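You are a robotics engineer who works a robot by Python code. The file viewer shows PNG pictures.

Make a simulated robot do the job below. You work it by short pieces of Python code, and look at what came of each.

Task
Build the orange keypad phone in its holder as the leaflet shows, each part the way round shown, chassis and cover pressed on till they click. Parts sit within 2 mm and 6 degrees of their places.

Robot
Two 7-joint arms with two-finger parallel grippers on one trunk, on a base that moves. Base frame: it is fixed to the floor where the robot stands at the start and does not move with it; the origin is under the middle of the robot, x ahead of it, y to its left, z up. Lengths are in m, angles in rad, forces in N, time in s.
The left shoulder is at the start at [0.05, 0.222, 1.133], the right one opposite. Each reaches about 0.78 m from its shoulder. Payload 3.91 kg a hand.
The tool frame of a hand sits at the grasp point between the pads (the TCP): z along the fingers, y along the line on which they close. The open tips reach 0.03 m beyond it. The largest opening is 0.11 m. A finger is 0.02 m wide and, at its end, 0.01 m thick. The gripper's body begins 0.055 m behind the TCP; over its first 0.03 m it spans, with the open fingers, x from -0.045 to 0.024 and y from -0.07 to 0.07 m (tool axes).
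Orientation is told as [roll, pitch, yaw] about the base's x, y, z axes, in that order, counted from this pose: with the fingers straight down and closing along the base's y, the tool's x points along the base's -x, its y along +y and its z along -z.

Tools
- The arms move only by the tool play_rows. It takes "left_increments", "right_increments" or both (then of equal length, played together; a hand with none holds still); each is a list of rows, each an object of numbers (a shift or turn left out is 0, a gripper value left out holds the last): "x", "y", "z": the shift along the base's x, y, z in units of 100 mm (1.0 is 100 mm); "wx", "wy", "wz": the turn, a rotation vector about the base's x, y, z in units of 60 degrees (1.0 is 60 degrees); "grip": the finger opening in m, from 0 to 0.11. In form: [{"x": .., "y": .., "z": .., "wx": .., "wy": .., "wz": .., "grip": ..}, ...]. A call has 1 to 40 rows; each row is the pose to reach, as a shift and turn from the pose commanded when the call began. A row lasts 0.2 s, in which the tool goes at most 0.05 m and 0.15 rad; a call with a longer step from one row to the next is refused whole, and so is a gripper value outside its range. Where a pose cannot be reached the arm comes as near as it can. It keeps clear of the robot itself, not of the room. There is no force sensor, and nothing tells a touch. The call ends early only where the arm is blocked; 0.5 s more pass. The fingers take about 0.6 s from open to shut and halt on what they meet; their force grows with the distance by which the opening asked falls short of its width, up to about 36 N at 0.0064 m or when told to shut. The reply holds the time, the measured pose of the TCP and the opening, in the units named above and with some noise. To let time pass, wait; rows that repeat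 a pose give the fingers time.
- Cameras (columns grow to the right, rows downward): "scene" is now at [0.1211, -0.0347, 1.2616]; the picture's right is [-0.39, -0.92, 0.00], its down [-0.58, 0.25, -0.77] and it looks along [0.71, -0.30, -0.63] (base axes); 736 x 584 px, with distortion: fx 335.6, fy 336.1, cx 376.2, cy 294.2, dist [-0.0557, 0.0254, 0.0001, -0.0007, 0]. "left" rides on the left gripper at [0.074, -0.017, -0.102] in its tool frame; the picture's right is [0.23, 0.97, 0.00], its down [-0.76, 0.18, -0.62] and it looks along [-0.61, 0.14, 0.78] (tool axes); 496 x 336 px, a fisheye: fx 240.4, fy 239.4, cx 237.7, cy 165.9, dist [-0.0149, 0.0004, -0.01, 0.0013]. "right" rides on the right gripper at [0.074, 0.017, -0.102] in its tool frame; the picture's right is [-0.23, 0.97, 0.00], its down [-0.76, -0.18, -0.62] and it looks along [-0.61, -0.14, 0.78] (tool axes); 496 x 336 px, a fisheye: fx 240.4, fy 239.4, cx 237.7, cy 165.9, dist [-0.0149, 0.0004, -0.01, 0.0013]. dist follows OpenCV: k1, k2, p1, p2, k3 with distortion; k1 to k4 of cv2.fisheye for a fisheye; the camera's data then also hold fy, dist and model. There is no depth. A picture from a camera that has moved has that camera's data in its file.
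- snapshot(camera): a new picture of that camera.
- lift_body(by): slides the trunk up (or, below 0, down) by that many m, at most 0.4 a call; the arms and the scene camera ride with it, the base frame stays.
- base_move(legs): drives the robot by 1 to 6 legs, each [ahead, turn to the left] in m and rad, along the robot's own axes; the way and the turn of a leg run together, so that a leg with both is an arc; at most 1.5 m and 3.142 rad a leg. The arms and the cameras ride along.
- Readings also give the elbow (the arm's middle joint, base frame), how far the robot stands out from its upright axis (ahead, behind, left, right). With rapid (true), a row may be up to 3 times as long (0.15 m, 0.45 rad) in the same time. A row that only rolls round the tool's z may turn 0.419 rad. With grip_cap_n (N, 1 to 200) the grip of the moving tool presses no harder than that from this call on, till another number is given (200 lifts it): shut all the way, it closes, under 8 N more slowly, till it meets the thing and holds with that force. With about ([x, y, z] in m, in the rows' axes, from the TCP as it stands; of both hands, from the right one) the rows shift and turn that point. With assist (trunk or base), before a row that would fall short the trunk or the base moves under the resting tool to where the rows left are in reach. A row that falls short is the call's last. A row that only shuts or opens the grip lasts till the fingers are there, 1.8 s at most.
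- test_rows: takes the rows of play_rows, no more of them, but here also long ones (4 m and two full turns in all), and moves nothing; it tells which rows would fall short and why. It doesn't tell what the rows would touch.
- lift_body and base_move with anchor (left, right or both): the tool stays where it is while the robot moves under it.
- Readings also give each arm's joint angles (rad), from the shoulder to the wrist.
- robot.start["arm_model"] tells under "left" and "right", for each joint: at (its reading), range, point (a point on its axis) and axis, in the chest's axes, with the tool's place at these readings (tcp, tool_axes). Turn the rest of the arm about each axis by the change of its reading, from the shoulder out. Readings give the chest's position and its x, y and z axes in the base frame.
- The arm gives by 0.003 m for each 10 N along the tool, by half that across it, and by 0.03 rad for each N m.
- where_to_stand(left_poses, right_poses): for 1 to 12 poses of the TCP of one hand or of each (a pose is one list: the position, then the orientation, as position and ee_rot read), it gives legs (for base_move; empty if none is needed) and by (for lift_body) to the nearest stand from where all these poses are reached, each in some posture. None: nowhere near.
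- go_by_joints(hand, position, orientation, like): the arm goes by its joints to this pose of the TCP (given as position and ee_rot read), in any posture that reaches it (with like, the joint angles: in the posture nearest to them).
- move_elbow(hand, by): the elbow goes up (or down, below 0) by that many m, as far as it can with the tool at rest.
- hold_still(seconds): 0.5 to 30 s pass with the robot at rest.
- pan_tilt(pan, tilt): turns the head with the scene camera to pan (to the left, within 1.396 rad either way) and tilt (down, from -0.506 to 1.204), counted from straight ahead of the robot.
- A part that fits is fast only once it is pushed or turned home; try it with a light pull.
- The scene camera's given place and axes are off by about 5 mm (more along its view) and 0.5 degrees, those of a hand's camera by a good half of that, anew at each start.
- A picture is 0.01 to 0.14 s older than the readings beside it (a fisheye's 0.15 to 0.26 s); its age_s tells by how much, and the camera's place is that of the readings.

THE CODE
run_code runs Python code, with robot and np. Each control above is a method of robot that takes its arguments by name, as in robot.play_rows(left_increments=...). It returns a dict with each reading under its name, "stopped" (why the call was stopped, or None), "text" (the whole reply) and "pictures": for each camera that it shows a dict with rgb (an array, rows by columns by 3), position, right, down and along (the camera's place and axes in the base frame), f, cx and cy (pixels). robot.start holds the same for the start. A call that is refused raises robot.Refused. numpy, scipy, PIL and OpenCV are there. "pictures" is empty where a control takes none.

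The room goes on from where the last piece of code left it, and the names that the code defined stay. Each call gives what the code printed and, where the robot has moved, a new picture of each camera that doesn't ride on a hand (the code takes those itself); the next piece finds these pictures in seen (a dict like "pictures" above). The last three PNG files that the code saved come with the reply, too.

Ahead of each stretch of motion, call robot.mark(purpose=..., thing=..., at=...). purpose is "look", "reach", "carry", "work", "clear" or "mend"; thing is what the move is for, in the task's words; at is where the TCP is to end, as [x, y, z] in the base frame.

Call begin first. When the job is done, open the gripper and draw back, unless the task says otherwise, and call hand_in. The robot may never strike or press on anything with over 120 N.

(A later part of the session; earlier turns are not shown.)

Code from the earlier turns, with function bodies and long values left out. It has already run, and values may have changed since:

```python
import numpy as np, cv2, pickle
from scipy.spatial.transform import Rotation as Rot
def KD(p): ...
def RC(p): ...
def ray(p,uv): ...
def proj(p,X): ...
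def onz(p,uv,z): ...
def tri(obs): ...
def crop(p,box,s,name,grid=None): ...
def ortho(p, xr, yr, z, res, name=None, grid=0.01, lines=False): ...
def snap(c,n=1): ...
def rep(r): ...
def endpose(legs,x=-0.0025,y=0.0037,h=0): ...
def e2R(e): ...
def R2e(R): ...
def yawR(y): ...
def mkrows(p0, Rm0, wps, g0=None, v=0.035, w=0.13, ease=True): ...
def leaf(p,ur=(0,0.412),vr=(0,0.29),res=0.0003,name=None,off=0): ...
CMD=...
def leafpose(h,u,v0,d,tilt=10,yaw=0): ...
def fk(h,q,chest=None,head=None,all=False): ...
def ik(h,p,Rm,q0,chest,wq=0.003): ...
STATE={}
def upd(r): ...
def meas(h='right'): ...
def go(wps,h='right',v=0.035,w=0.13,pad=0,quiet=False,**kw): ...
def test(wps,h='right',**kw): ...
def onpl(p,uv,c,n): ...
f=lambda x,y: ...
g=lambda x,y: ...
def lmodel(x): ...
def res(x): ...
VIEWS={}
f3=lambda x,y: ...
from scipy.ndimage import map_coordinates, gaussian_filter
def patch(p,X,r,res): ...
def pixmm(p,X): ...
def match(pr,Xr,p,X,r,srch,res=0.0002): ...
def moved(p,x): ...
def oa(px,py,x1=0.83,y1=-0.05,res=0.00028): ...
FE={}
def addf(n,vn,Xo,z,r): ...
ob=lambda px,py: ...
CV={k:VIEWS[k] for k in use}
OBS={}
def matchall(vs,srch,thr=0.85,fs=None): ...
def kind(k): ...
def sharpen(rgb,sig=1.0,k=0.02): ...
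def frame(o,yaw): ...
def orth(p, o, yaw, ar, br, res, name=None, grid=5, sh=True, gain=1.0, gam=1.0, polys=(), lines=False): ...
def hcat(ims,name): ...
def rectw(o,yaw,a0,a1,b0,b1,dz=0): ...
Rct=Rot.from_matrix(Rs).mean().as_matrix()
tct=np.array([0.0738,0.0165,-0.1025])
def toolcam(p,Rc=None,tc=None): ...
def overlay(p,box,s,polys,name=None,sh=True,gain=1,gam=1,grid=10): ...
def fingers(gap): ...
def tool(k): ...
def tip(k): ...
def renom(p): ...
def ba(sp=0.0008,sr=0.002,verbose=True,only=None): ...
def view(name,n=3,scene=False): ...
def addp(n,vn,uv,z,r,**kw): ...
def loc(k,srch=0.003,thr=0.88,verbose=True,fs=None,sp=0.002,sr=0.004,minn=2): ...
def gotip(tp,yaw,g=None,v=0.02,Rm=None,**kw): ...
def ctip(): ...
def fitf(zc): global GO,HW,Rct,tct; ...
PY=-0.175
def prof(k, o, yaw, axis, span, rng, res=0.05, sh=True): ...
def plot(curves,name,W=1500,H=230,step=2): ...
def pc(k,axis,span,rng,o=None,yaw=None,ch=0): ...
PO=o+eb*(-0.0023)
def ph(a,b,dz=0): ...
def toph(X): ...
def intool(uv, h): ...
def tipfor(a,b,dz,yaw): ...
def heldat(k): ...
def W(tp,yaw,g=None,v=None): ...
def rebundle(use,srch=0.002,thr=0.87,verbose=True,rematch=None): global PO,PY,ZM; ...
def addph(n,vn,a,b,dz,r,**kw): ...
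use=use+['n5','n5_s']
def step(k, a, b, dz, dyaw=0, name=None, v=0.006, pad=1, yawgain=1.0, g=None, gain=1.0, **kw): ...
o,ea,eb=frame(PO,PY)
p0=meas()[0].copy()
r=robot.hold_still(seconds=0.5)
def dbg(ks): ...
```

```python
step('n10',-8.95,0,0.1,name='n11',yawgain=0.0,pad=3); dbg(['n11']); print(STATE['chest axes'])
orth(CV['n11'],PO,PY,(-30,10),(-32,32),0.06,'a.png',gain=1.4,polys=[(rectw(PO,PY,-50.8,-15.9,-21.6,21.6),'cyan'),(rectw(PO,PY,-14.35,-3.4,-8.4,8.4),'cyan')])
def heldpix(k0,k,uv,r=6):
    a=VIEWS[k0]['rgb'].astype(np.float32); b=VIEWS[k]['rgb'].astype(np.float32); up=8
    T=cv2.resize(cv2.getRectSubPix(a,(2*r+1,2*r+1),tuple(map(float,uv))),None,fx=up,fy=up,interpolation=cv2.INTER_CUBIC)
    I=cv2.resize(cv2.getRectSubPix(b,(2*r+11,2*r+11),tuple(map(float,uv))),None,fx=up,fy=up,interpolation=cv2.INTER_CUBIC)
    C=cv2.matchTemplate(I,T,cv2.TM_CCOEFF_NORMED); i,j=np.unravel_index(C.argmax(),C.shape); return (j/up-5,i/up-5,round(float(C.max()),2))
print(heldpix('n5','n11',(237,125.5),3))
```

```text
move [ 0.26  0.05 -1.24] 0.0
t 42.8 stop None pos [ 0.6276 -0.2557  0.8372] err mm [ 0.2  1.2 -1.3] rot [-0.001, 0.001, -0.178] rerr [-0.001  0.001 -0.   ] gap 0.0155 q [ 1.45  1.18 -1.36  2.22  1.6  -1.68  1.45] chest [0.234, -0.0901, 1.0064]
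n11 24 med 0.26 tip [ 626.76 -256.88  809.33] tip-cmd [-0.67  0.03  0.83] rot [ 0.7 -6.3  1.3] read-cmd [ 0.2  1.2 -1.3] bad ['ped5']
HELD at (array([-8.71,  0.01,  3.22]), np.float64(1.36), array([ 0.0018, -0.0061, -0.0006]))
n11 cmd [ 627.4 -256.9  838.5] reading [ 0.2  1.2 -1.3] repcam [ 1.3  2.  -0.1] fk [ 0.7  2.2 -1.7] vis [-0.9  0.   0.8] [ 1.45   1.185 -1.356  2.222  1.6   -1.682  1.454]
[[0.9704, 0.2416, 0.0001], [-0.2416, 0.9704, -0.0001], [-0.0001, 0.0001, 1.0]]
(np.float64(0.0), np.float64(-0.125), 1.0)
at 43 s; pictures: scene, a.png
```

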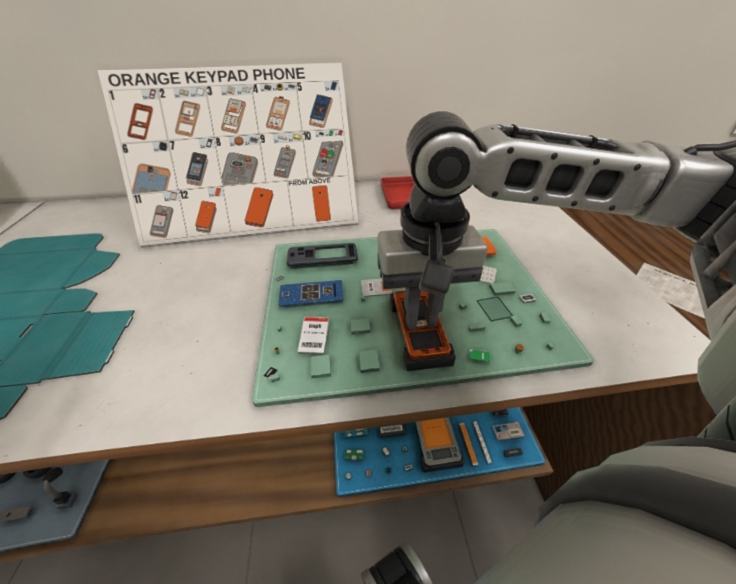

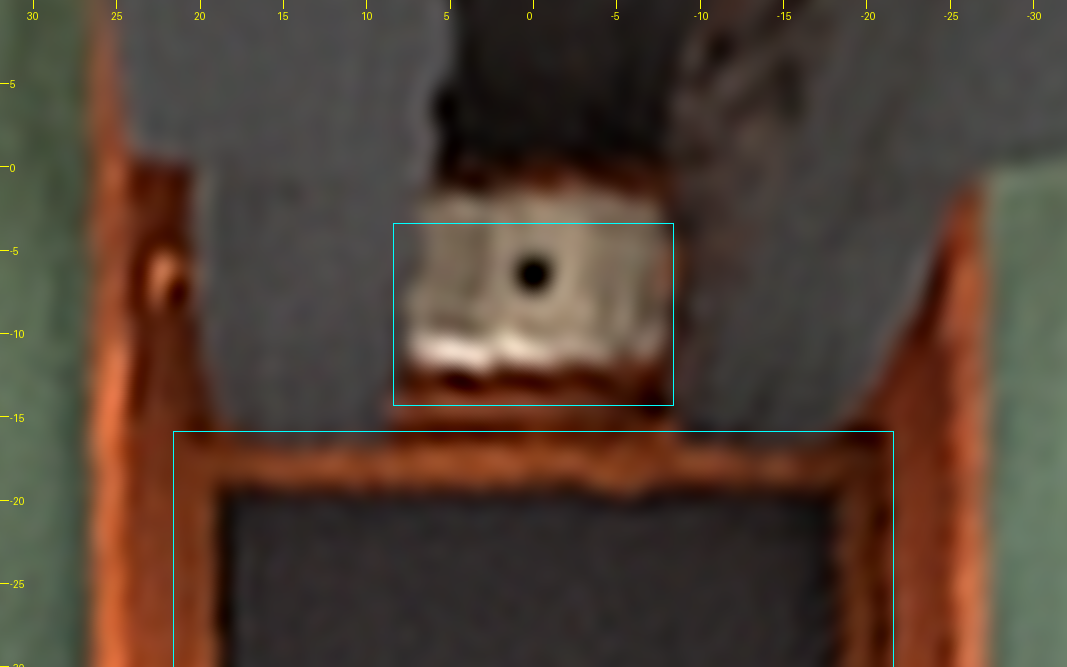

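```python
def resid(k):
    return {n:(uv-proj(CV[k],FE[n]['X'])[0]).round(2) for (kk,n),uv in OBS.items() if kk==k}
for n in resid('n11'):
    if ('n10',n) in OBS: print(n,OBS[('n11',n)].round(0),resid('n11')[n],resid('n10')[n],(OBS[('n11',n)]-OBS[('n10',n)]).round(2))
```

```text
spk [ 84. 195.] [ 0.08 -0.15] [ 0.11 -0.14] [-0.76 -0.31]
l4 [118. 151.] [-0.16  0.01] [-0.01 -0.01] [-0.92 -0.43]
bat_bar [419.  82.] [ 0.05 -0.11] [0.11 0.07] [-0.58 -0.91]
bat_v [417. 104.] [ 0.07 -0.16] [-0.23 -0.18] [-0.27 -0.77]
sd [454.  46.] [ 0.08 -0.09] [0.02 0.  ] [-0.44 -0.71]
p_mic [202.  59.] [0.25 0.23] [ 0.06 -0.01] [-0.24 -0.4 ]
p_k3 [190.  72.] [0.1 0. ] [-0.16 -0.16] [-0.24 -0.46]
p_k4 [254.  57.] [0.03 0.57] [0.02 0.26] [-0.27 -0.39]
p_k1 [263. 102.] [0.33 0.19] [ 0.04 -0.2 ] [-0.04 -0.31]
p_c1 [177.  62.] [0.23 0.21] [-0.01  0.01] [-0.3  -0.41]
gsim [119.  73.] [ 0.07 -0.17] [ 0.36 -0.07] [-1.19 -0.64]
gsimc [139.  81.] [-0.48  0.07] [-0.07  0.03] [-1.2  -0.54]
vib [ 71. 103.] [-0.08 -0.  ] [-0.06  0.1 ] [-1.08 -0.41]
mic [453.  78.] [ 0.32 -0.07] [0.07 0.02] [-0.34 -0.78]
l1 [144. 187.] [-0.25  0.28] [-0.03  0.02] [-0.85 -0.3 ]
l3 [ 92. 163.] [ 0.12 -0.37] [ 0.25 -0.26] [-0.92 -0.42]
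bat_t [415. 115.] [0.2  0.07] [ 0.01 -0.02] [-0.4  -0.74]
bat_r [407. 130.] [-0.35  0.17] [-0.07 -0.05] [-0.89 -0.65]
ped4 [347. 120.] [-0.28 -0.  ] [-0.06 -0.12] [-0.71 -0.75]
ped5 [337.  43.] [-0.66 -0.25] [ 0.01 -0.02] [-0.94 -0.97]
ped6 [408.  41.] [-0.39 -0.25] [-0.12  0.08] [-0.63 -0.98]
ped7 [ 44. 116.] [0.06 0.02] [-0.12  0.23] [-0.95 -0.4 ]
ped9 [ 59. 163.] [-0.23 -0.05] [-0.37  0.13] [-0.77 -0.38]
at 43 s; pictures: none, as the robot has not moved
```

```python
def matf(): return [n for n in FE if not n.startswith('p_')]
def shellshift(k):
    out={}
    for n,F in FE.items():
        if n.startswith('p_') and not F.get('gone'):
            Xr=onz(CV[F['ref']],F['uv'],F['X'][2])[0]; m=match(CV[F['ref']],Xr,CV[k],Xr,F['r'],0.002)
            if m is not None and m[1]>0.88: out[n]=(toph(m[2]*1000)-toph(Xr*1000))[:2].round(2)
    return out
for k in ('n6','n8','n10','n11'):
    loc(k,fs=matf()); print(heldat(k)); print(shellshift(k))
```

```text
n6 20 med 0.14 tip [ 624.86 -257.35  810.14] tip-cmd [-1.45  0.52  0.26] rot [-2.   1.5 -0.6] read-cmd [-0.9  0.4 -0.2] bad ['ped8']
(array([-10.49,  -0.78,   4.04]), np.float64(2.18), array([-0.0023,  0.0011, -0.0025]))
{'p_usb': array([-0.02,  0.07]), 'p_mic': array([-0.07,  0.19]), 'p_k3': array([-0.08, -0.12]), 'p_k4': array([ 0.17, -0.03]), 'p_k1': array([-0.32, -0.07]), 'p_c1': array([-0.01,  0.09]), 'p_c2': array([-0.07,  0.05])}
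n8 20 med 0.14 tip [ 627.26 -257.13  810.29] tip-cmd [-0.75  0.23  0.2 ] rot [-2.3  2.6 -0.1] read-cmd [-0.   0.9 -0.5] bad ['bat_r', 'ped8']
(array([-8.16, -0.15,  4.19]), np.float64(2.33), array([-0.0028,  0.0021, -0.002 ]))
{'p_usb': array([-0.04,  0.06]), 'p_mic': array([-0.1, -0.1]), 'p_k3': array([-0.1 ,  0.08]), 'p_k4': array([0.12, 0.02]), 'p_k1': array([-0.23,  0.04]), 'p_c1': array([-0.06,  0.07]), 'p_c2': array([-0.06, -0.08])}
n10 20 med 0.13 tip [ 626.24 -256.91  809.3 ] tip-cmd [-0.93  0.05 -0.44] rot [-2.1  1.8 -0.1] read-cmd [ 0.2  0.9 -1.3] bad ['ped8']
(array([-9.21, -0.1 ,  3.2 ]), np.float64(1.33), array([-0.0024,  0.0015, -0.002 ]))
{'p_usb': array([-0.07, -0.06]), 'p_mic': array([-0.07, -0.05]), 'p_k3': array([-0.14, -0.06]), 'p_k4': array([ 0.14, -0.03]), 'p_k1': array([-0.15,  0.03]), 'p_c1': array([-0.  ,  0.02]), 'p_c2': array([ 0.01, -0.04])}
n11 20 med 0.14 tip [ 627.04 -256.48  809.22] tip-cmd [-0.39  0.42  0.72] rot [-1.2  0.8 -0. ] read-cmd [ 0.2  1.2 -1.3] bad ['ped8']
(array([-8.49,  0.46,  3.12]), np.float64(1.26), array([-0.0013,  0.0006, -0.0019]))
{'p_usb': array([0.34, 0.46]), 'p_mic': array([0.35, 0.47]), 'p_k3': array([0.23, 0.48]), 'p_k4': array([0.57, 0.42]), 'p_k1': array([0.32, 0.61]), 'p_k2': array([0.23, 0.57]), 'p_c1': array([0.4 , 0.52]), 'p_c2': array([0.47, 0.46])}
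at 43 s; pictures: none, as the robot has not moved
```

```python
robot.mark(purpose='clear',thing='navigation key',at=CMD['right'][0].tolist())
go([W(ctip(),CMD['right'][1],0.0190)],pad=2)
view('n12'); loc('n12',fs=matf()); print(heldat('n12')); print(shellshift('n12')); print(heldpix('n5','n12',(237,125.5),3)); print(STATE['chest axes'])
hcat([orth(CV[k],PO,PY,(-30,10),(-24,24),0.06,gain=1.4,polys=[(rectw(PO,PY,-50.8,-15.9,-21.6,21.6),'cyan'),(rectw(PO,PY,-14.35,-3.4,-8.4,8.4),'cyan')]) for k in('n11','n12')],'a.png')
```

```text
t 43.6 stop None pos [ 0.6276 -0.2559  0.8372] err mm [ 0.2  1.  -1.3] rot [-0.001, 0.0, -0.176] rerr [-0.001  0.     0.002] gap 0.0196 q [ 1.45  1.19 -1.36  2.22  1.6  -1.68  1.45] chest [0.234, -0.0902, 1.0064]
n12 20 med 0.16 tip [ 627.09 -256.59  809.21] tip-cmd [-0.35  0.31  0.71] rot [ 0.2 -0.8 -0.5] read-cmd [ 0.2  1.  -1.3] bad ['ped8', 'ped1']
(array([-8.43,  0.35,  3.11]), np.float64(1.25), array([ 0.0003, -0.0007, -0.0024]))
{'p_usb': array([0.38, 0.47]), 'p_mic': array([0.45, 0.48]), 'p_k3': array([0.31, 0.36]), 'p_k4': array([0.61, 0.41]), 'p_k1': array([0.21, 0.5 ]), 'p_c1': array([0.43, 0.5 ]), 'p_c2': array([0.47, 0.43])}
(np.float64(-0.25), np.float64(-2.375), 0.99)
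[[0.9704, 0.2416, 0.0002], [-0.2416, 0.9704, -0.0001], [-0.0002, 0.0, 1.0]]
at 44 s; pictures: scene, a.png
```

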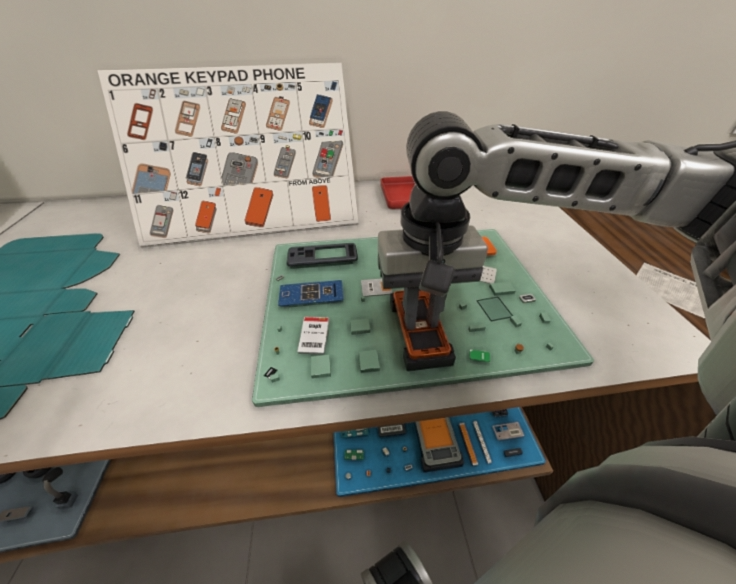

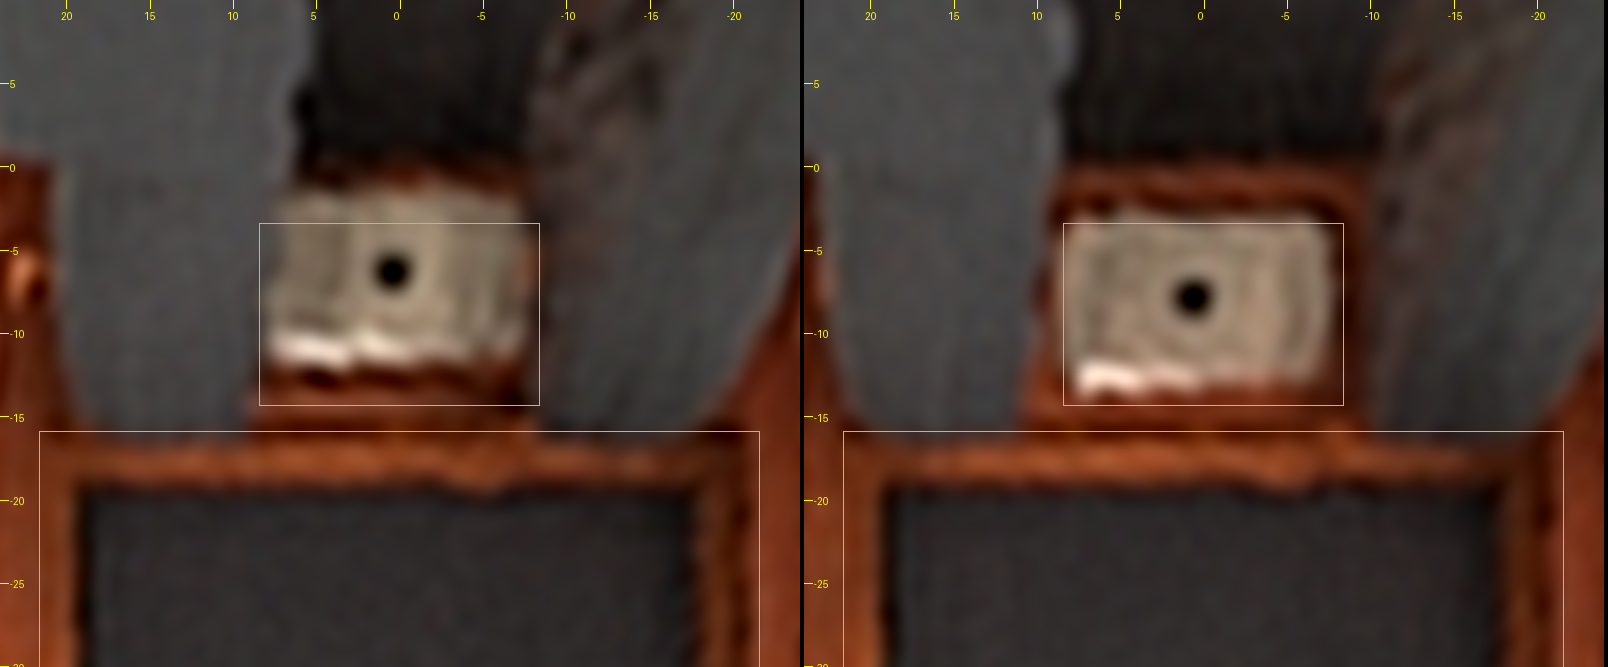

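```python
ZM=788.25
print([ (n,(FE[n]['X']*1000).round(1)) for n in('l1','l2','l3','l4')])
LC=np.array([637.4,-382.0,789.2]); LY=-0.05
hcat([orth(CV[k],LC/1000,LY,(-48,48),(-45,45),0.12,lines=True) for k in('v2','n5')],'a.png')
```

```text
[('l1', array([ 660.7, -366.7,  789.2])), ('l2', array([ 659.2, -401.6,  789.2])), ('l3', array([ 612.6, -391.8,  796.1])), ('l4', array([ 617.2, -364. ,  789.1]))]
at 44 s; pictures: a.png
```

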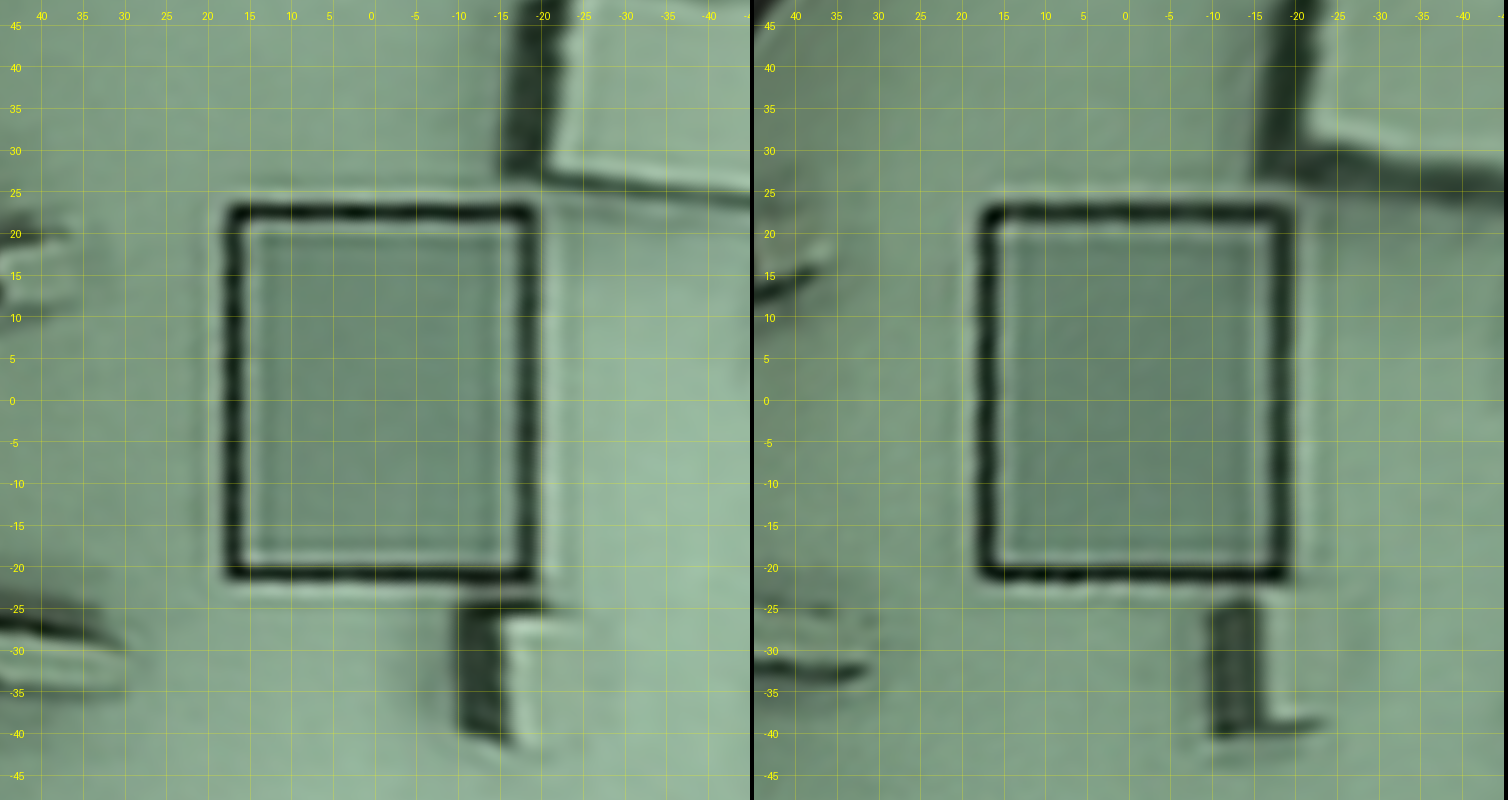

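```python
def go(wps,h='right',v=0.035,w=0.14,pad=0,quiet=False,ease=False,**kw):
    p0,Rm0,g0=CMD[h]
    rows=mkrows(p0,Rm0,wps,g0,v=v,w=w,ease=ease)
    rows+= [dict(rows[-1]) for i in range(pad)]
    r=robot.play_rows(**{h+'_increments':rows},**kw); upd(r)
    g=g0
    for a in wps:
        if len(a)>2 and a[2] is not None: g=a[2]
    CMD[h]=[np.array(wps[-1][0],float),wps[-1][1],g]
    pm,Rm=meas(h)
    if r['stopped'] or not quiet:
        print('t',r['t'],'stop',r['stopped'],'err',np.round((pm-CMD[h][0])*1000,1),'rerr',np.round(Rot.from_matrix(Rm@CMD[h][1].T).as_rotvec(),3),'gap',r[h+'_finger_gap'],'q',np.round(r[h+'_joint angles'],2),'chest z',r['chest position'][2],'tilt',r['chest axes'][2][:2])
    if r['stopped']: print(r['text'])
    return r
def fr(o,yaw,a,b,z):
    _,ea,eb=frame([0,0,0],yaw); X=np.array([o[0],o[1],0.])+a*ea+b*eb; X[2]=z; return X
def mark(purpose,thing,tp): robot.mark(purpose=purpose,thing=thing,at=[round(float(x),4) for x in (np.array(tp)/1000+[0,0,.03])])
FE['l3']['gone']=True
LC=fr(LC,LY,0.75,-0.7,789.2); GY=LY+np.pi/2
t=fr(LC,LY,0,4.2,799); c=ctip()
mark('reach','lens',t)
go([W(c+[0,0,10],PY,v=0.01),W(c+[0,-8,24],PY+0.12,0.052),W(t+[0,3,20],GY-0.05),W(t+[0,0,4],GY,v=0.012),W(t,GY)],pad=2)
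view('l1',scene=True); loc('l1',fs=matf()); crop(VIEWS['l1'],(0,0,496,230),3,'a.png',50)
```

```text
t 47.3 stop None err [-0.7 -1.8 -1.3] rerr [0.002 0.002 0.001] gap 0.0524 q [ 1.33  1.57 -1.29  2.15  1.6  -1.61 -0.69] chest z 1.0064 tilt [0.0, 0.0]
l1 14 med 0.36 tip [ 636.91 -379.55  798.81] tip-cmd [-1.42 -1.01 -0.19] rot [2.4 0.4 3.4] read-cmd [-0.7 -1.8 -1.3] bad ['k_l', 'spk']
at 47 s; pictures: scene, a.png
```

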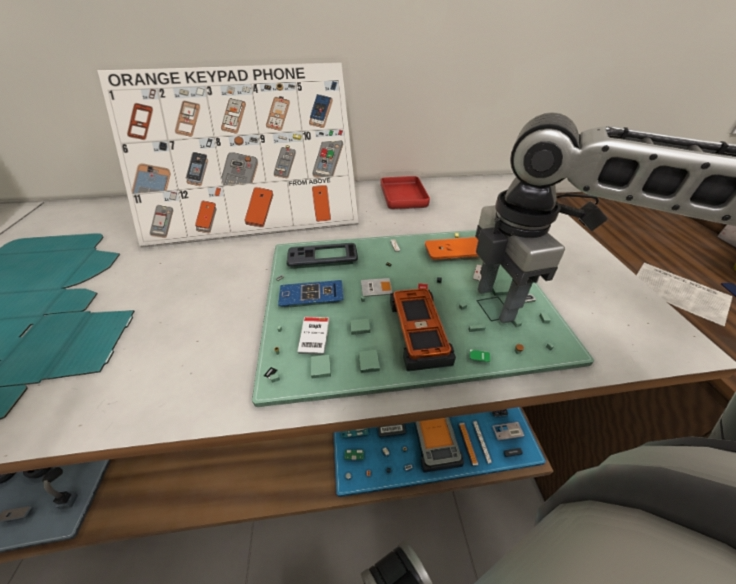

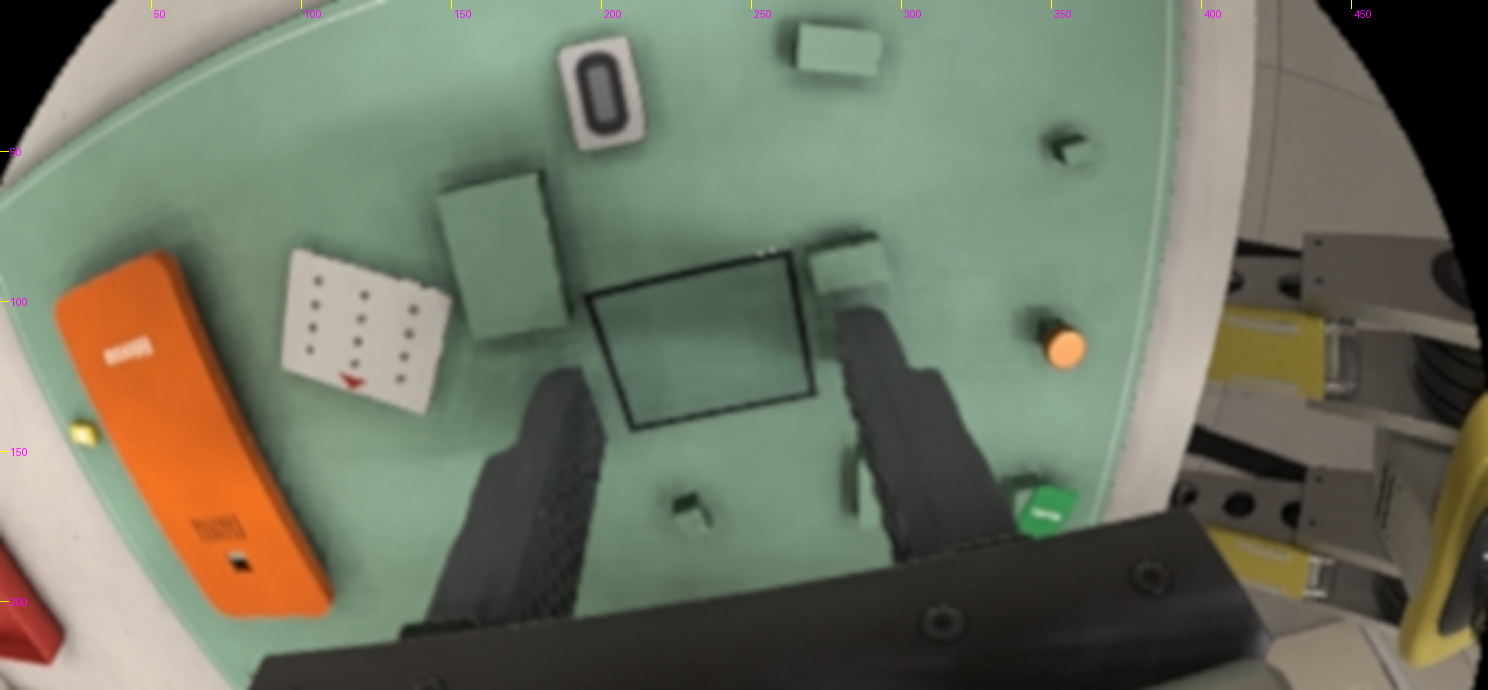

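```python
SHF=[n for n in FE if n.startswith('p_')]
for n in SHF: FE[n]['gone']=True
for n in ['ped8','ped1','ped9','ped7','ped2','ped3','l3','k_l']:
    FE.pop(n); [OBS.pop(k) for k in list(OBS) if k[1]==n]
addp('l3b','l1',f3(790,253),0.7892,.004,sz=.1); addp('k_d4','l1',f3(318,281),0.791,.004,sz=.1); addp('k_d5','l1',f3(413,309),0.791,.004,sz=.1)
use=use+['l1','l1_s']
rebundle(use,0.002,rematch=['l1','l1_s','v2','n5','n1','n2','R2'])
def foot(k,gap=None,dz=None,col='red',off=(0,0,0)):
    p,Rm=tool(k); g=(VIEWS[k]['gap'] if gap is None else gap); o=[]
    for s in(1,-1):
        Q=np.array([[.01,s*g/2,.03],[-.01,s*g/2,.03],[-.01,s*(g/2+.0105),.03],[.01,s*(g/2+.0105),.03]])@Rm.T+p+np.array(off)/1000
        if dz is not None: Q[:,2]=dz/1000
        o.append((Q,col))
    return o
loc('l1'); print([ (n,(FE[n]['X']*1000).round(1)) for n in('l1','l2','l3b','l4','k_d1','k_d4','spk','rsim')],ZM)
orth(CV['l1'],LC/1000,LY,(-48,48),(-45,45),0.1,'a.png',lines=True,polys=foot('l1',dz=789)+[(rectw(LC/1000,LY,-21.75,21.75,-17.65,17.65),'cyan')])
```

```text
hand [ 0.3  0.   0.   0.1  0.4 -0.6] scene [-0.  -1.  -0.8 -9.4  5.6  2.2]
R2 23 med 0.12 d [-1.  -1.   1.2] [-0.4 -1.7  1.9] []
S2 20 med 0.1 d  [-0.4  0.5 -0.1] []
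S3 20 med 0.12 d  [ 0.1 -0.2  0.1] []
l1 16 med 0.12 d [-1.2 -0.5 -0.1] [ 0.2  1.1 -0. ] []
l1_s 13 med 0.09 d  [ 0.3  0.5 -0.2] []
n1 16 med 0.06 d [-0.3 -0.6 -1.3] [1.1 0.1 0.1] ['p_k2']
n1_s 14 med 0.1 d  [ 0.1 -0.1  0. ] ['bat_r']
n2 13 med 0.04 d [-0.8  1.1 -0.1] [ 0.5 -1.6  0.6] []
n3 14 med 0.08 d [-1.   1.9  1.3] [-0.2 -3.8 -1.4] []
n5 24 med 0.06 d [0.5 1.2 1.2] [-0.4  3.7 -8. ] []
n5_s 9 med 0.09 d  [ 0.1 -0.3  0.1] []
v1 21 med 0.09 d [-0.4 -1.  -0.9] [ 1.2 -1.3  0.4] []
v1_s 17 med 0.11 d  [-0.6 -0.2  0.2] []
v2 22 med 0.11 d [ 1.1  1.5 -0.5] [-1.3  1.   1.9] ['p_w3']
v3 29 med 0.09 d [2.4 1.2 0.2] [-0.7  0.7  0.9] []
shift [0.15 0.2  0.21] rot [0.1 0.2 0.4] scale 0.9992
l1 14 med 0.13 tip [ 637.06 -379.02  798.91] tip-cmd [-1.27 -0.48 -0.09] rot [0.6 0.7 1.5] read-cmd [-0.7 -1.8 -1.3] bad []
[('l1', array([ 660.8, -366.4,  789.4])), ('l2', array([ 659.4, -401.2,  789.5])), ('l3b', array([ 615.1, -398.9,  790. ])), ('l4', array([ 617.3, -363.7,  789.3])), ('k_d1', array([ 729. , -412.8,  791.3])), ('k_d4', array([ 717.4, -427.7,  791. ])), ('spk', array([ 641.1, -441.2,  793.1])), ('rsim', array([ 713.9, -299.6,  789.5]))] 788.4750251800656
at 47 s; pictures: a.png
```

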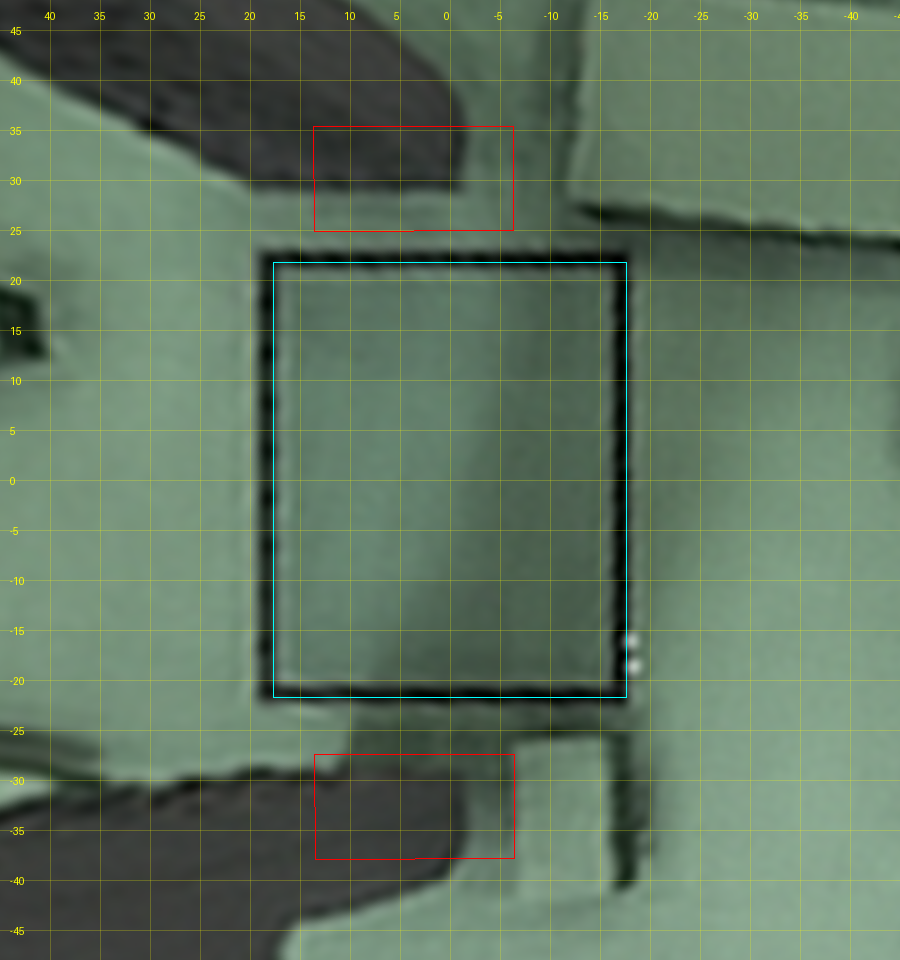

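```python
LC=fr(LC,LY,0.3,0.55,789.4)
def tipto(k,tp,yaw=None,v=0.005,g=None,pad=2,**kw):
    d=np.array(tp)-tip(k)*1000; Rn=CMD['right'][1]
    if yaw is not None:
        Rn=Rot.from_rotvec([0,0,(yaw-R2e(tool(k)[1])[2]+np.pi)%(2*np.pi)-np.pi]).as_matrix()@Rn
    print('move',d.round(2)); return go([W(ctip()+d,Rn,g)],v=v,pad=pad,**kw)
tipto('l1',fr(LC,LY,0,3.6,787.8),v=0.004)
view('l2'); loc('l2')
orth(CV['l2'],LC/1000,LY,(-40,40),(-30,30),0.08,'a.png',polys=foot('l2')+[(rectw(LC/1000,LY,-21.75,21.75,-17.65,17.65),'cyan')])
```

```text
move [  1.57   0.41 -11.11]
t 48.4 stop None err [-1.5  0.1 -0.3] rerr [ 0.     0.    -0.002] gap 0.052 q [ 1.3   1.56 -1.3   2.15  1.57 -1.58 -0.69] chest z 1.0064 tilt [-0.0003, 0.0002]
l2 10 med 0.08 tip [ 638.64 -377.5   788.93] tip-cmd [-1.25  0.63  1.04] rot [ 1.2 -0.7  1.4] read-cmd [-1.5  0.1 -0.3] bad []
at 48 s; pictures: scene, a.png
```

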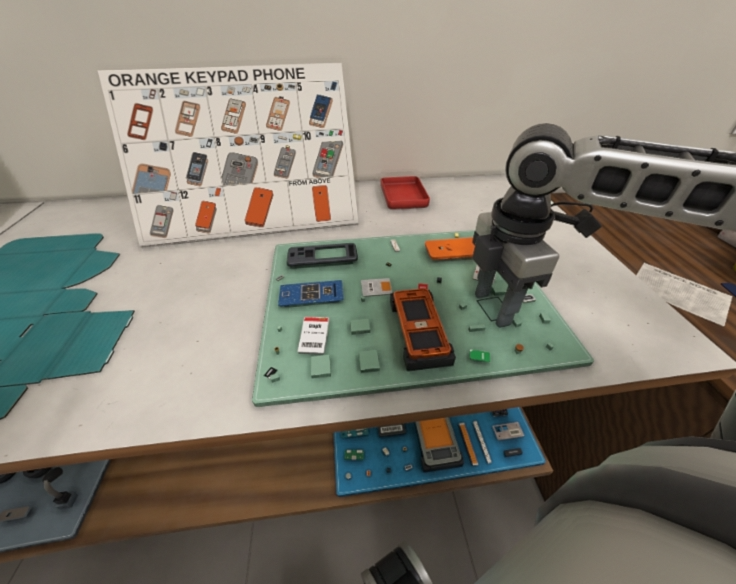

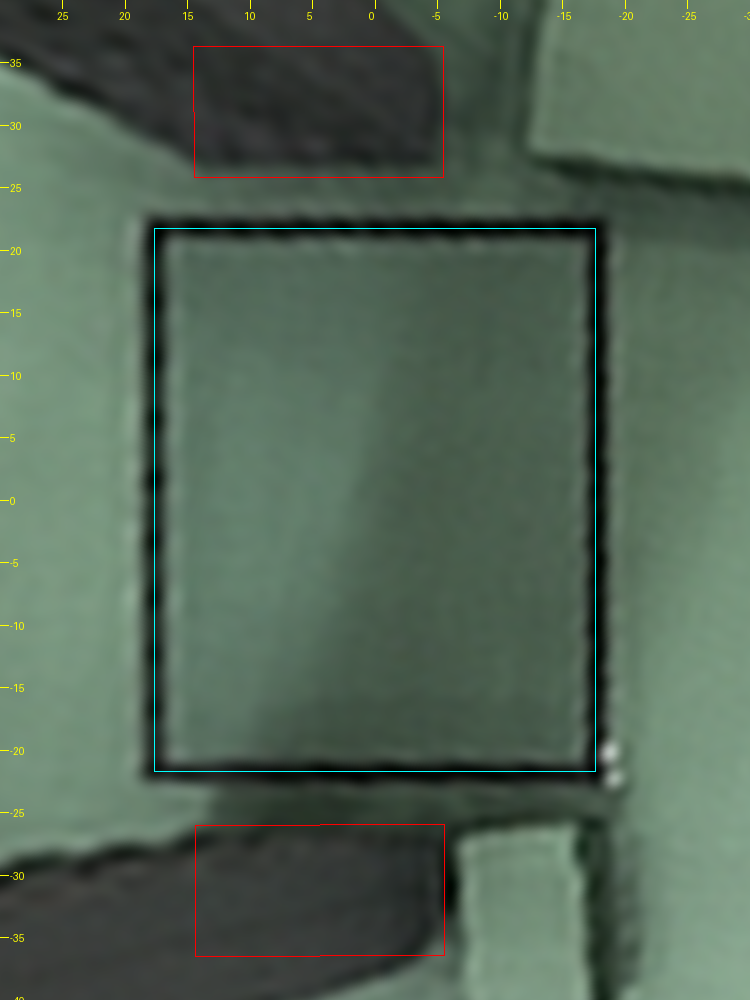

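```python
def close(cap=8): return go([W(ctip(),CMD['right'][1],0.0)],grip_cap_n=cap)
close(7)
view('l3'); 
for n in('l1','l2','l3b','l4'): FE[n]['gone']=True
loc('l3')
def tl(k,h,ar=(-30,30),br=(-30,30),res=0.08,polys=(),**kw):
    # view in the tool's frame, on the plane h mm above the tips: up = -x tool (away from the camera), left = +y tool
    c=dict(VIEWS[k]); F=np.diag([-1.,1,-1]); c['position']=F@(tct-[0,0,.03]); c['right'],c['down'],c['along']=(F@Rct).T
    CV[k+'_t']=c; VIEWS[k+'_t']=c
    return orth(c,[0,0,h/1000],0,ar,br,res,polys=polys,**kw)
tl('l3',0.5,(-30,25),(-32,32),0.07,name='a.png',lines=True)
```

```text
t 49.4 stop None err [-1.6  0.2 -0.3] rerr [0.    0.001 0.   ] gap 0.0458 q [ 1.3   1.56 -1.3   2.15  1.57 -1.58 -0.69] chest z 1.0064 tilt [-0.0004, 0.0002]
l3 9 med 0.09 tip [ 638.69 -377.23  788.62] tip-cmd [-1.2   0.91  0.72] rot [-0.6 -1.8  0.8] read-cmd [-1.6  0.2 -0.3] bad []
at 49 s; pictures: scene, a.png
```

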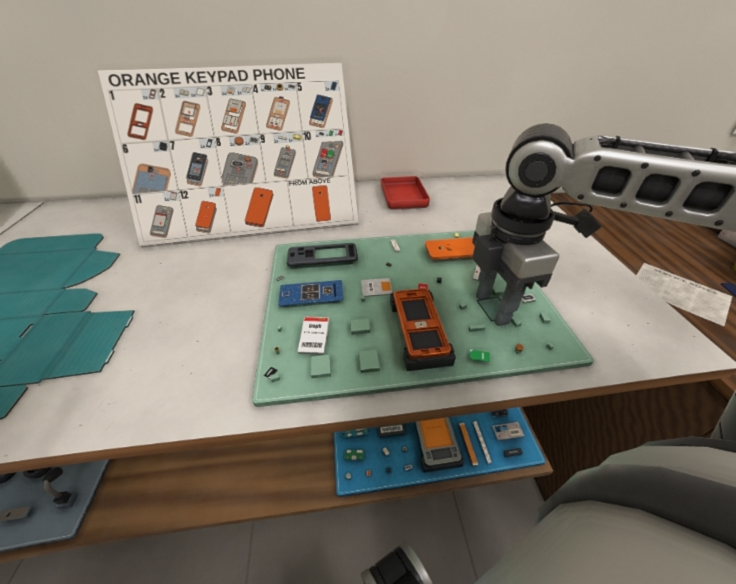

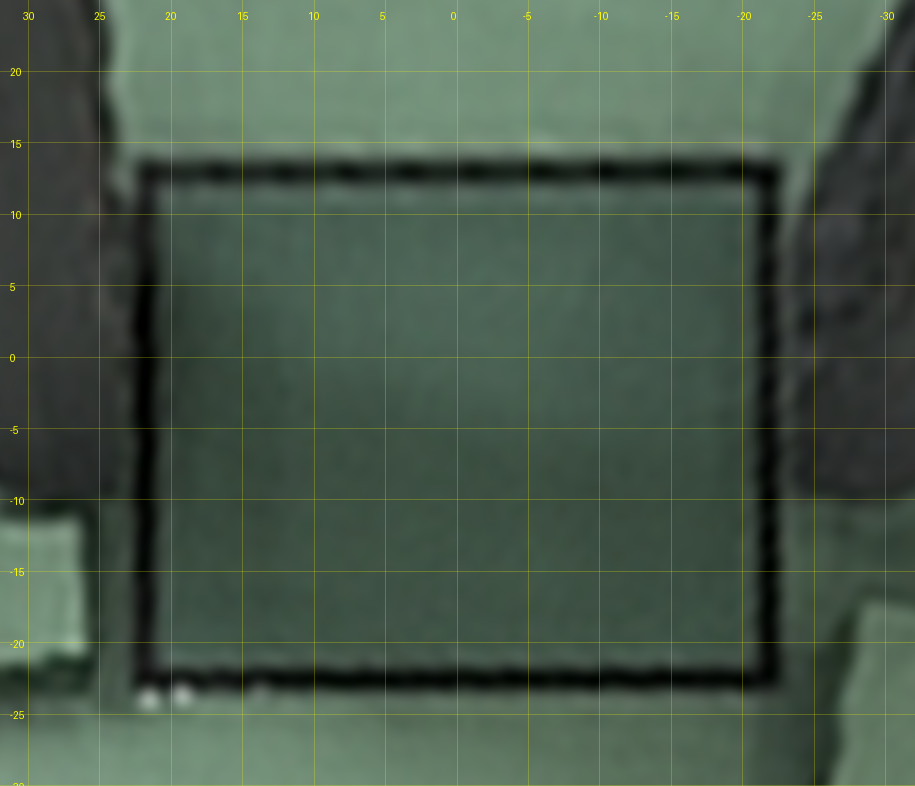

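```python
PO[2]=0.8094
o,ea,eb=frame(PO,PY); PO0=PO.copy(); PY0=PY
SH=np.array([0.40,0.47,0.0])   # shell shift a,b,yaw since the map was made
def setshell(a,b,y):
    global PO,PY
    o,ea,eb=frame(PO0,PY0); PO=o+(a*ea+b*eb)/1000; PY=PY0+y
setshell(*SH)
HELD=np.array([4.85,-0.05,-0.6])
GY=PY+np.pi/2
c=ctip(); t=tipfor(21.6,0,7,GY)+[1,0,0]
mark('carry','lens',t)
go([W(c+[0,0,10],CMD['right'][1],v=0.01),W(c+[0,10,38],CMD['right'][1],v=0.028),W(t+[0,-10,14],GY),W(t+[0,0,4],GY),W(t,GY)],pad=2)
view('l4',scene=True); loc('l4'); print(heldat('l4')); crop(VIEWS['l4'],(0,0,496,230),3,'a.png',50)
def pockets(col='cyan'):
    return [(rectw(PO,PY,*r),col) for r in [(-50.8,-15.9,-21.6,21.6),(-14.35,-3.4,-8.4,8.4),(-1.9,45,-19.3,19.3)]]
hcat([orth(CV['l4'],PO,PY,(-66,66),(-32,32),0.11,gain=1.3,polys=pockets()),tl('l4',0.6,(-30,25),(-32,32),0.08,lines=True,gain=1.3)],'b.png')
```

```text
t 51.8 stop None err [-0.1  0.5 -0.1] rerr [-0.002 -0.001 -0.001] gap 0.0458 q [ 1.42  1.13 -1.28  2.1   1.59 -1.74 -0.19] chest z 1.0054 tilt [0.0, 0.0]
l4 8 med 0.17 tip [ 657.54 -255.42  818.2 ] tip-cmd [-0.54  1.52  1.8 ] rot [-0.7 -1.5  2.2] read-cmd [-0.1  0.5 -0.1] bad ['cam']
(array([21.8 ,  1.58,  9.4 ]), np.float64(8.8), array([-1.600e-03,  4.000e-04,  1.573e+00]))
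at 52 s; pictures: scene, a.png, b.png
```

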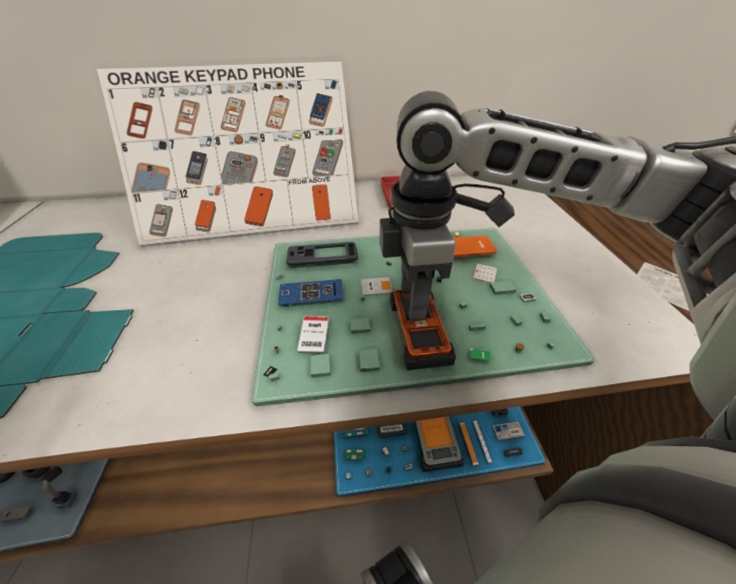

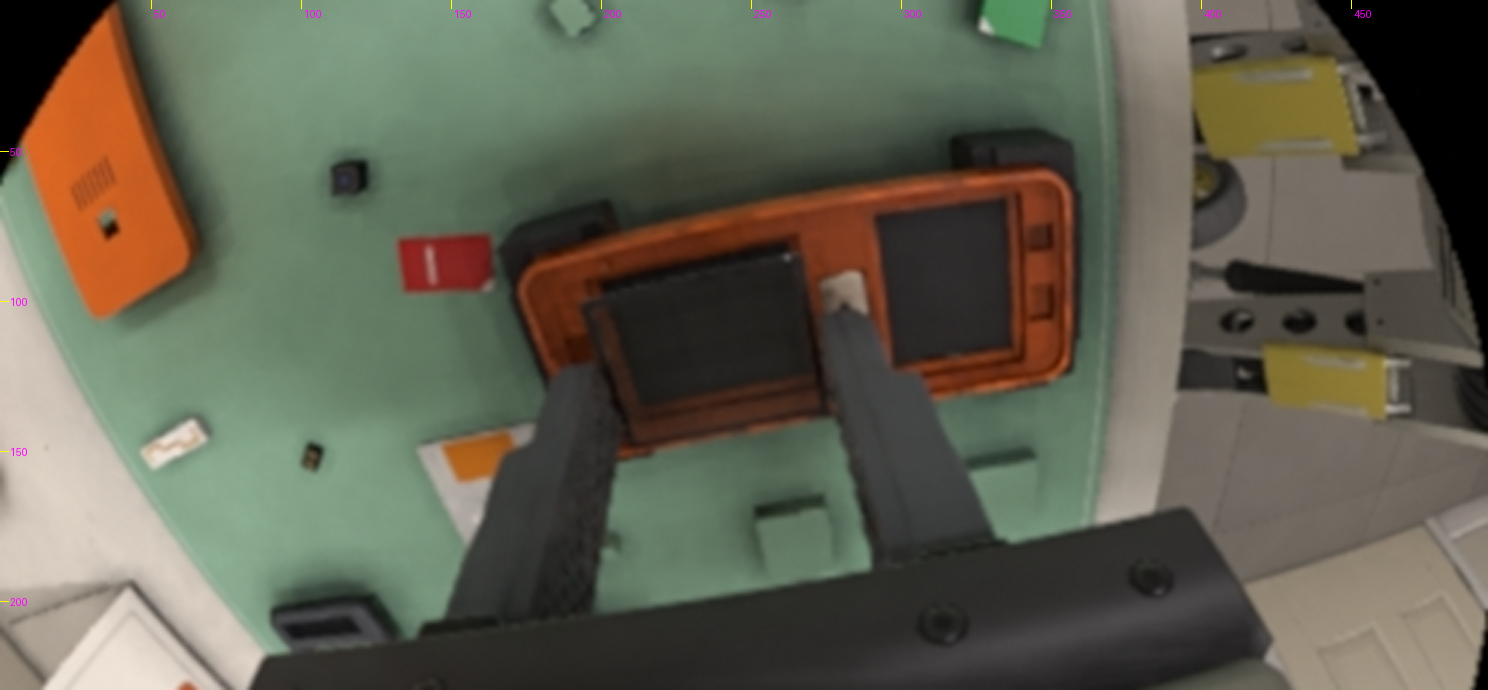

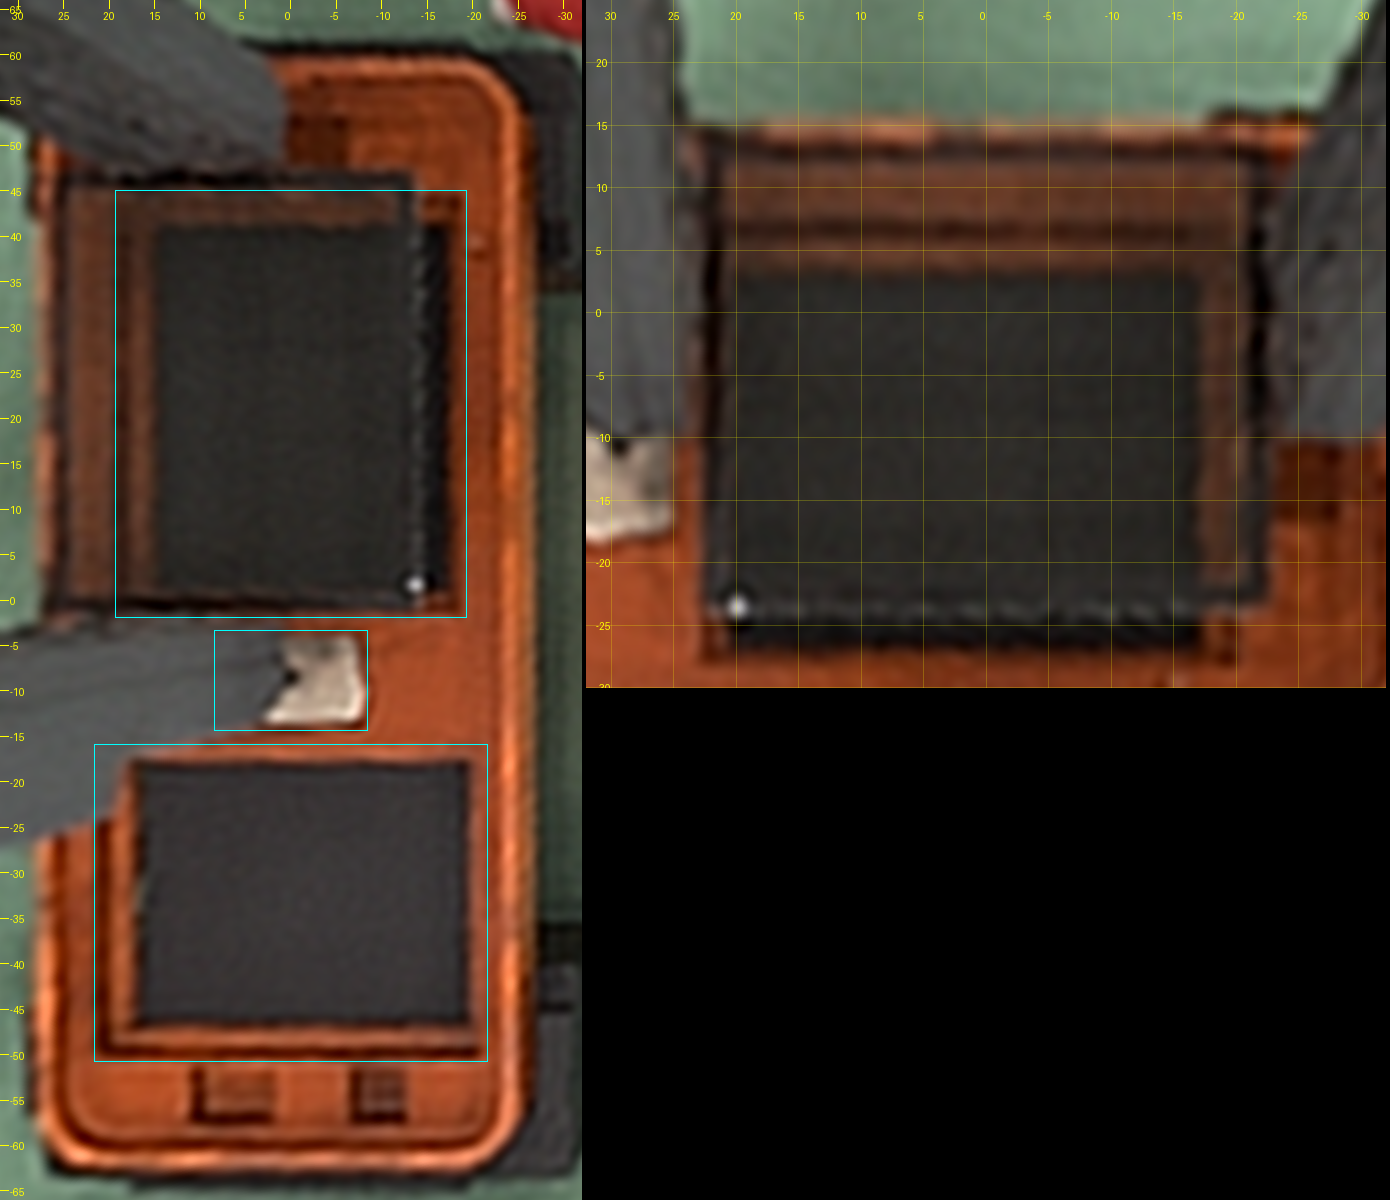

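```python
def ext(k,axis,span,c,dz,kindd,w=1.5,ch=0,o=None,yaw=None,sh=True):
    o=(PO if o is None else o)+np.array([0,0,dz/1000]); s,a=prof(k,o,PY if yaw is None else yaw,axis,span,(c-w,c+w),0.02,sh=sh)
    y=a[:,ch] if np.isscalar(ch) else a@np.array(ch,float)
    if kindd in('up','down'): y=np.gradient(gaussian_filter(y,6,mode='nearest'))
    i=np.argmax(y) if kindd in('max','up') else np.argmin(y)
    return round(float(s[i]),2) if 2<i<len(s)-3 else None
def shellmeas(k):
    out={}
    for nm,ax,span,c,dz,kd in [('rimR_t','b',(25,48),-25.2,1.85,'max'),('rimR_b','b',(-50,-25),-25.2,1.85,'max'),('rimL_t','b',(25,48),25.2,1.85,'max'),('rimL_b','b',(-52,-32),25.2,1.85,'max'),('rimT','a',(-17,-3),58.8,1.85,'max'),('rimB','a',(-15,15),-60.3,1.85,'max'),
        ('dL_t','b',(25,40),19.2,-1.9,'min'),('dL_b','b',(3,18),19.2,-1.9,'min'),('dR','b',(3,30),-19.2,-1.9,'min'),('kL','b',(-46,-30),21.4,-1.9,'min'),('kR','b',(-46,-22),-21.4,-1.9,'min'),('kB','a',(-15,15),-50.6,-1.9,'min'),('kT','a',(-15,15),-16,-1.9,'min'),('dT','a',(-15,10),44.8,-1.9,'min'),('wT','a',(-11,10),42,-3.5,'up'),('kwT','a',(-15,10),-18.3,-3.5,'up')]:
        out[nm]=ext(k,ax,span,c,dz,kd)
    return out
setshell(0,0,0)
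for k in('v2','v3','n1','n2','n5','n10'): print(k,{a:b for a,b in shellmeas(k).items() if b is not None})
setshell(*SH); print('l4',shellmeas('l4'))
```

```text
v2 {'rimR_t': -25.18, 'rimR_b': -26.54, 'rimL_t': 25.22, 'rimT': 57.82, 'dR': -19.04, 'kR': -22.2, 'dT': 44.72, 'wT': 42.34, 'kwT': -17.12}
v3 {'rimR_t': -24.96, 'rimR_b': -25.26, 'rimL_t': 25.14, 'rimL_b': 25.14, 'rimT': 57.86, 'rimB': -60.18, 'dL_t': 19.26, 'dL_b': 19.42, 'dR': -19.2, 'kL': 21.22, 'kR': -20.94, 'kT': -16.02, 'dT': 44.9, 'wT': 42.36, 'kwT': -18.16}
n1 {'rimR_t': -25.38, 'rimR_b': -25.64, 'rimL_t': 24.64, 'rimL_b': 24.18, 'rimB': -60.18, 'dL_t': 18.4, 'kL': 20.2, 'kB': -50.16, 'dT': 44.7, 'wT': 42.02, 'kwT': -18.18}
n2 {'rimR_t': -25.46, 'rimR_b': -25.88, 'rimT': 57.54, 'rimB': -59.9, 'kL': 20.54, 'kB': -49.92, 'dT': 44.62, 'wT': 42.14, 'kwT': -18.02}
n5 {'rimR_b': -25.36, 'rimL_t': 26.6, 'rimL_b': 25.02, 'rimT': 58.16, 'rimB': -60.38, 'dL_b': 18.26, 'dR': -18.12, 'kL': 20.82, 'kR': -20.92, 'kB': -51.6, 'kT': -15.88, 'dT': 45.04, 'wT': 42.54, 'kwT': -18.36}
n10 {'rimR_t': -26.22, 'rimR_b': -25.48, 'rimL_b': 24.86, 'rimT': 58.82, 'rimB': -60.54, 'dL_t': 19.24, 'dL_b': 19.92, 'dR': -17.82, 'kL': 20.5, 'kR': -20.96, 'kT': -15.9, 'dT': 44.62, 'wT': 42.0, 'kwT': -18.54}
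l4 {'rimR_t': -24.64, 'rimR_b': -24.56, 'rimL_t': 26.06, 'rimL_b': 25.74, 'rimT': 57.84, 'rimB': -60.66, 'dL_t': 19.6, 'dL_b': 19.74, 'dR': None, 'kL': 21.88, 'kR': -21.6, 'kB': -50.54, 'kT': None, 'dT': None, 'wT': 42.14, 'kwT': -18.26}
at 52 s; pictures: none, as the robot has not moved
```

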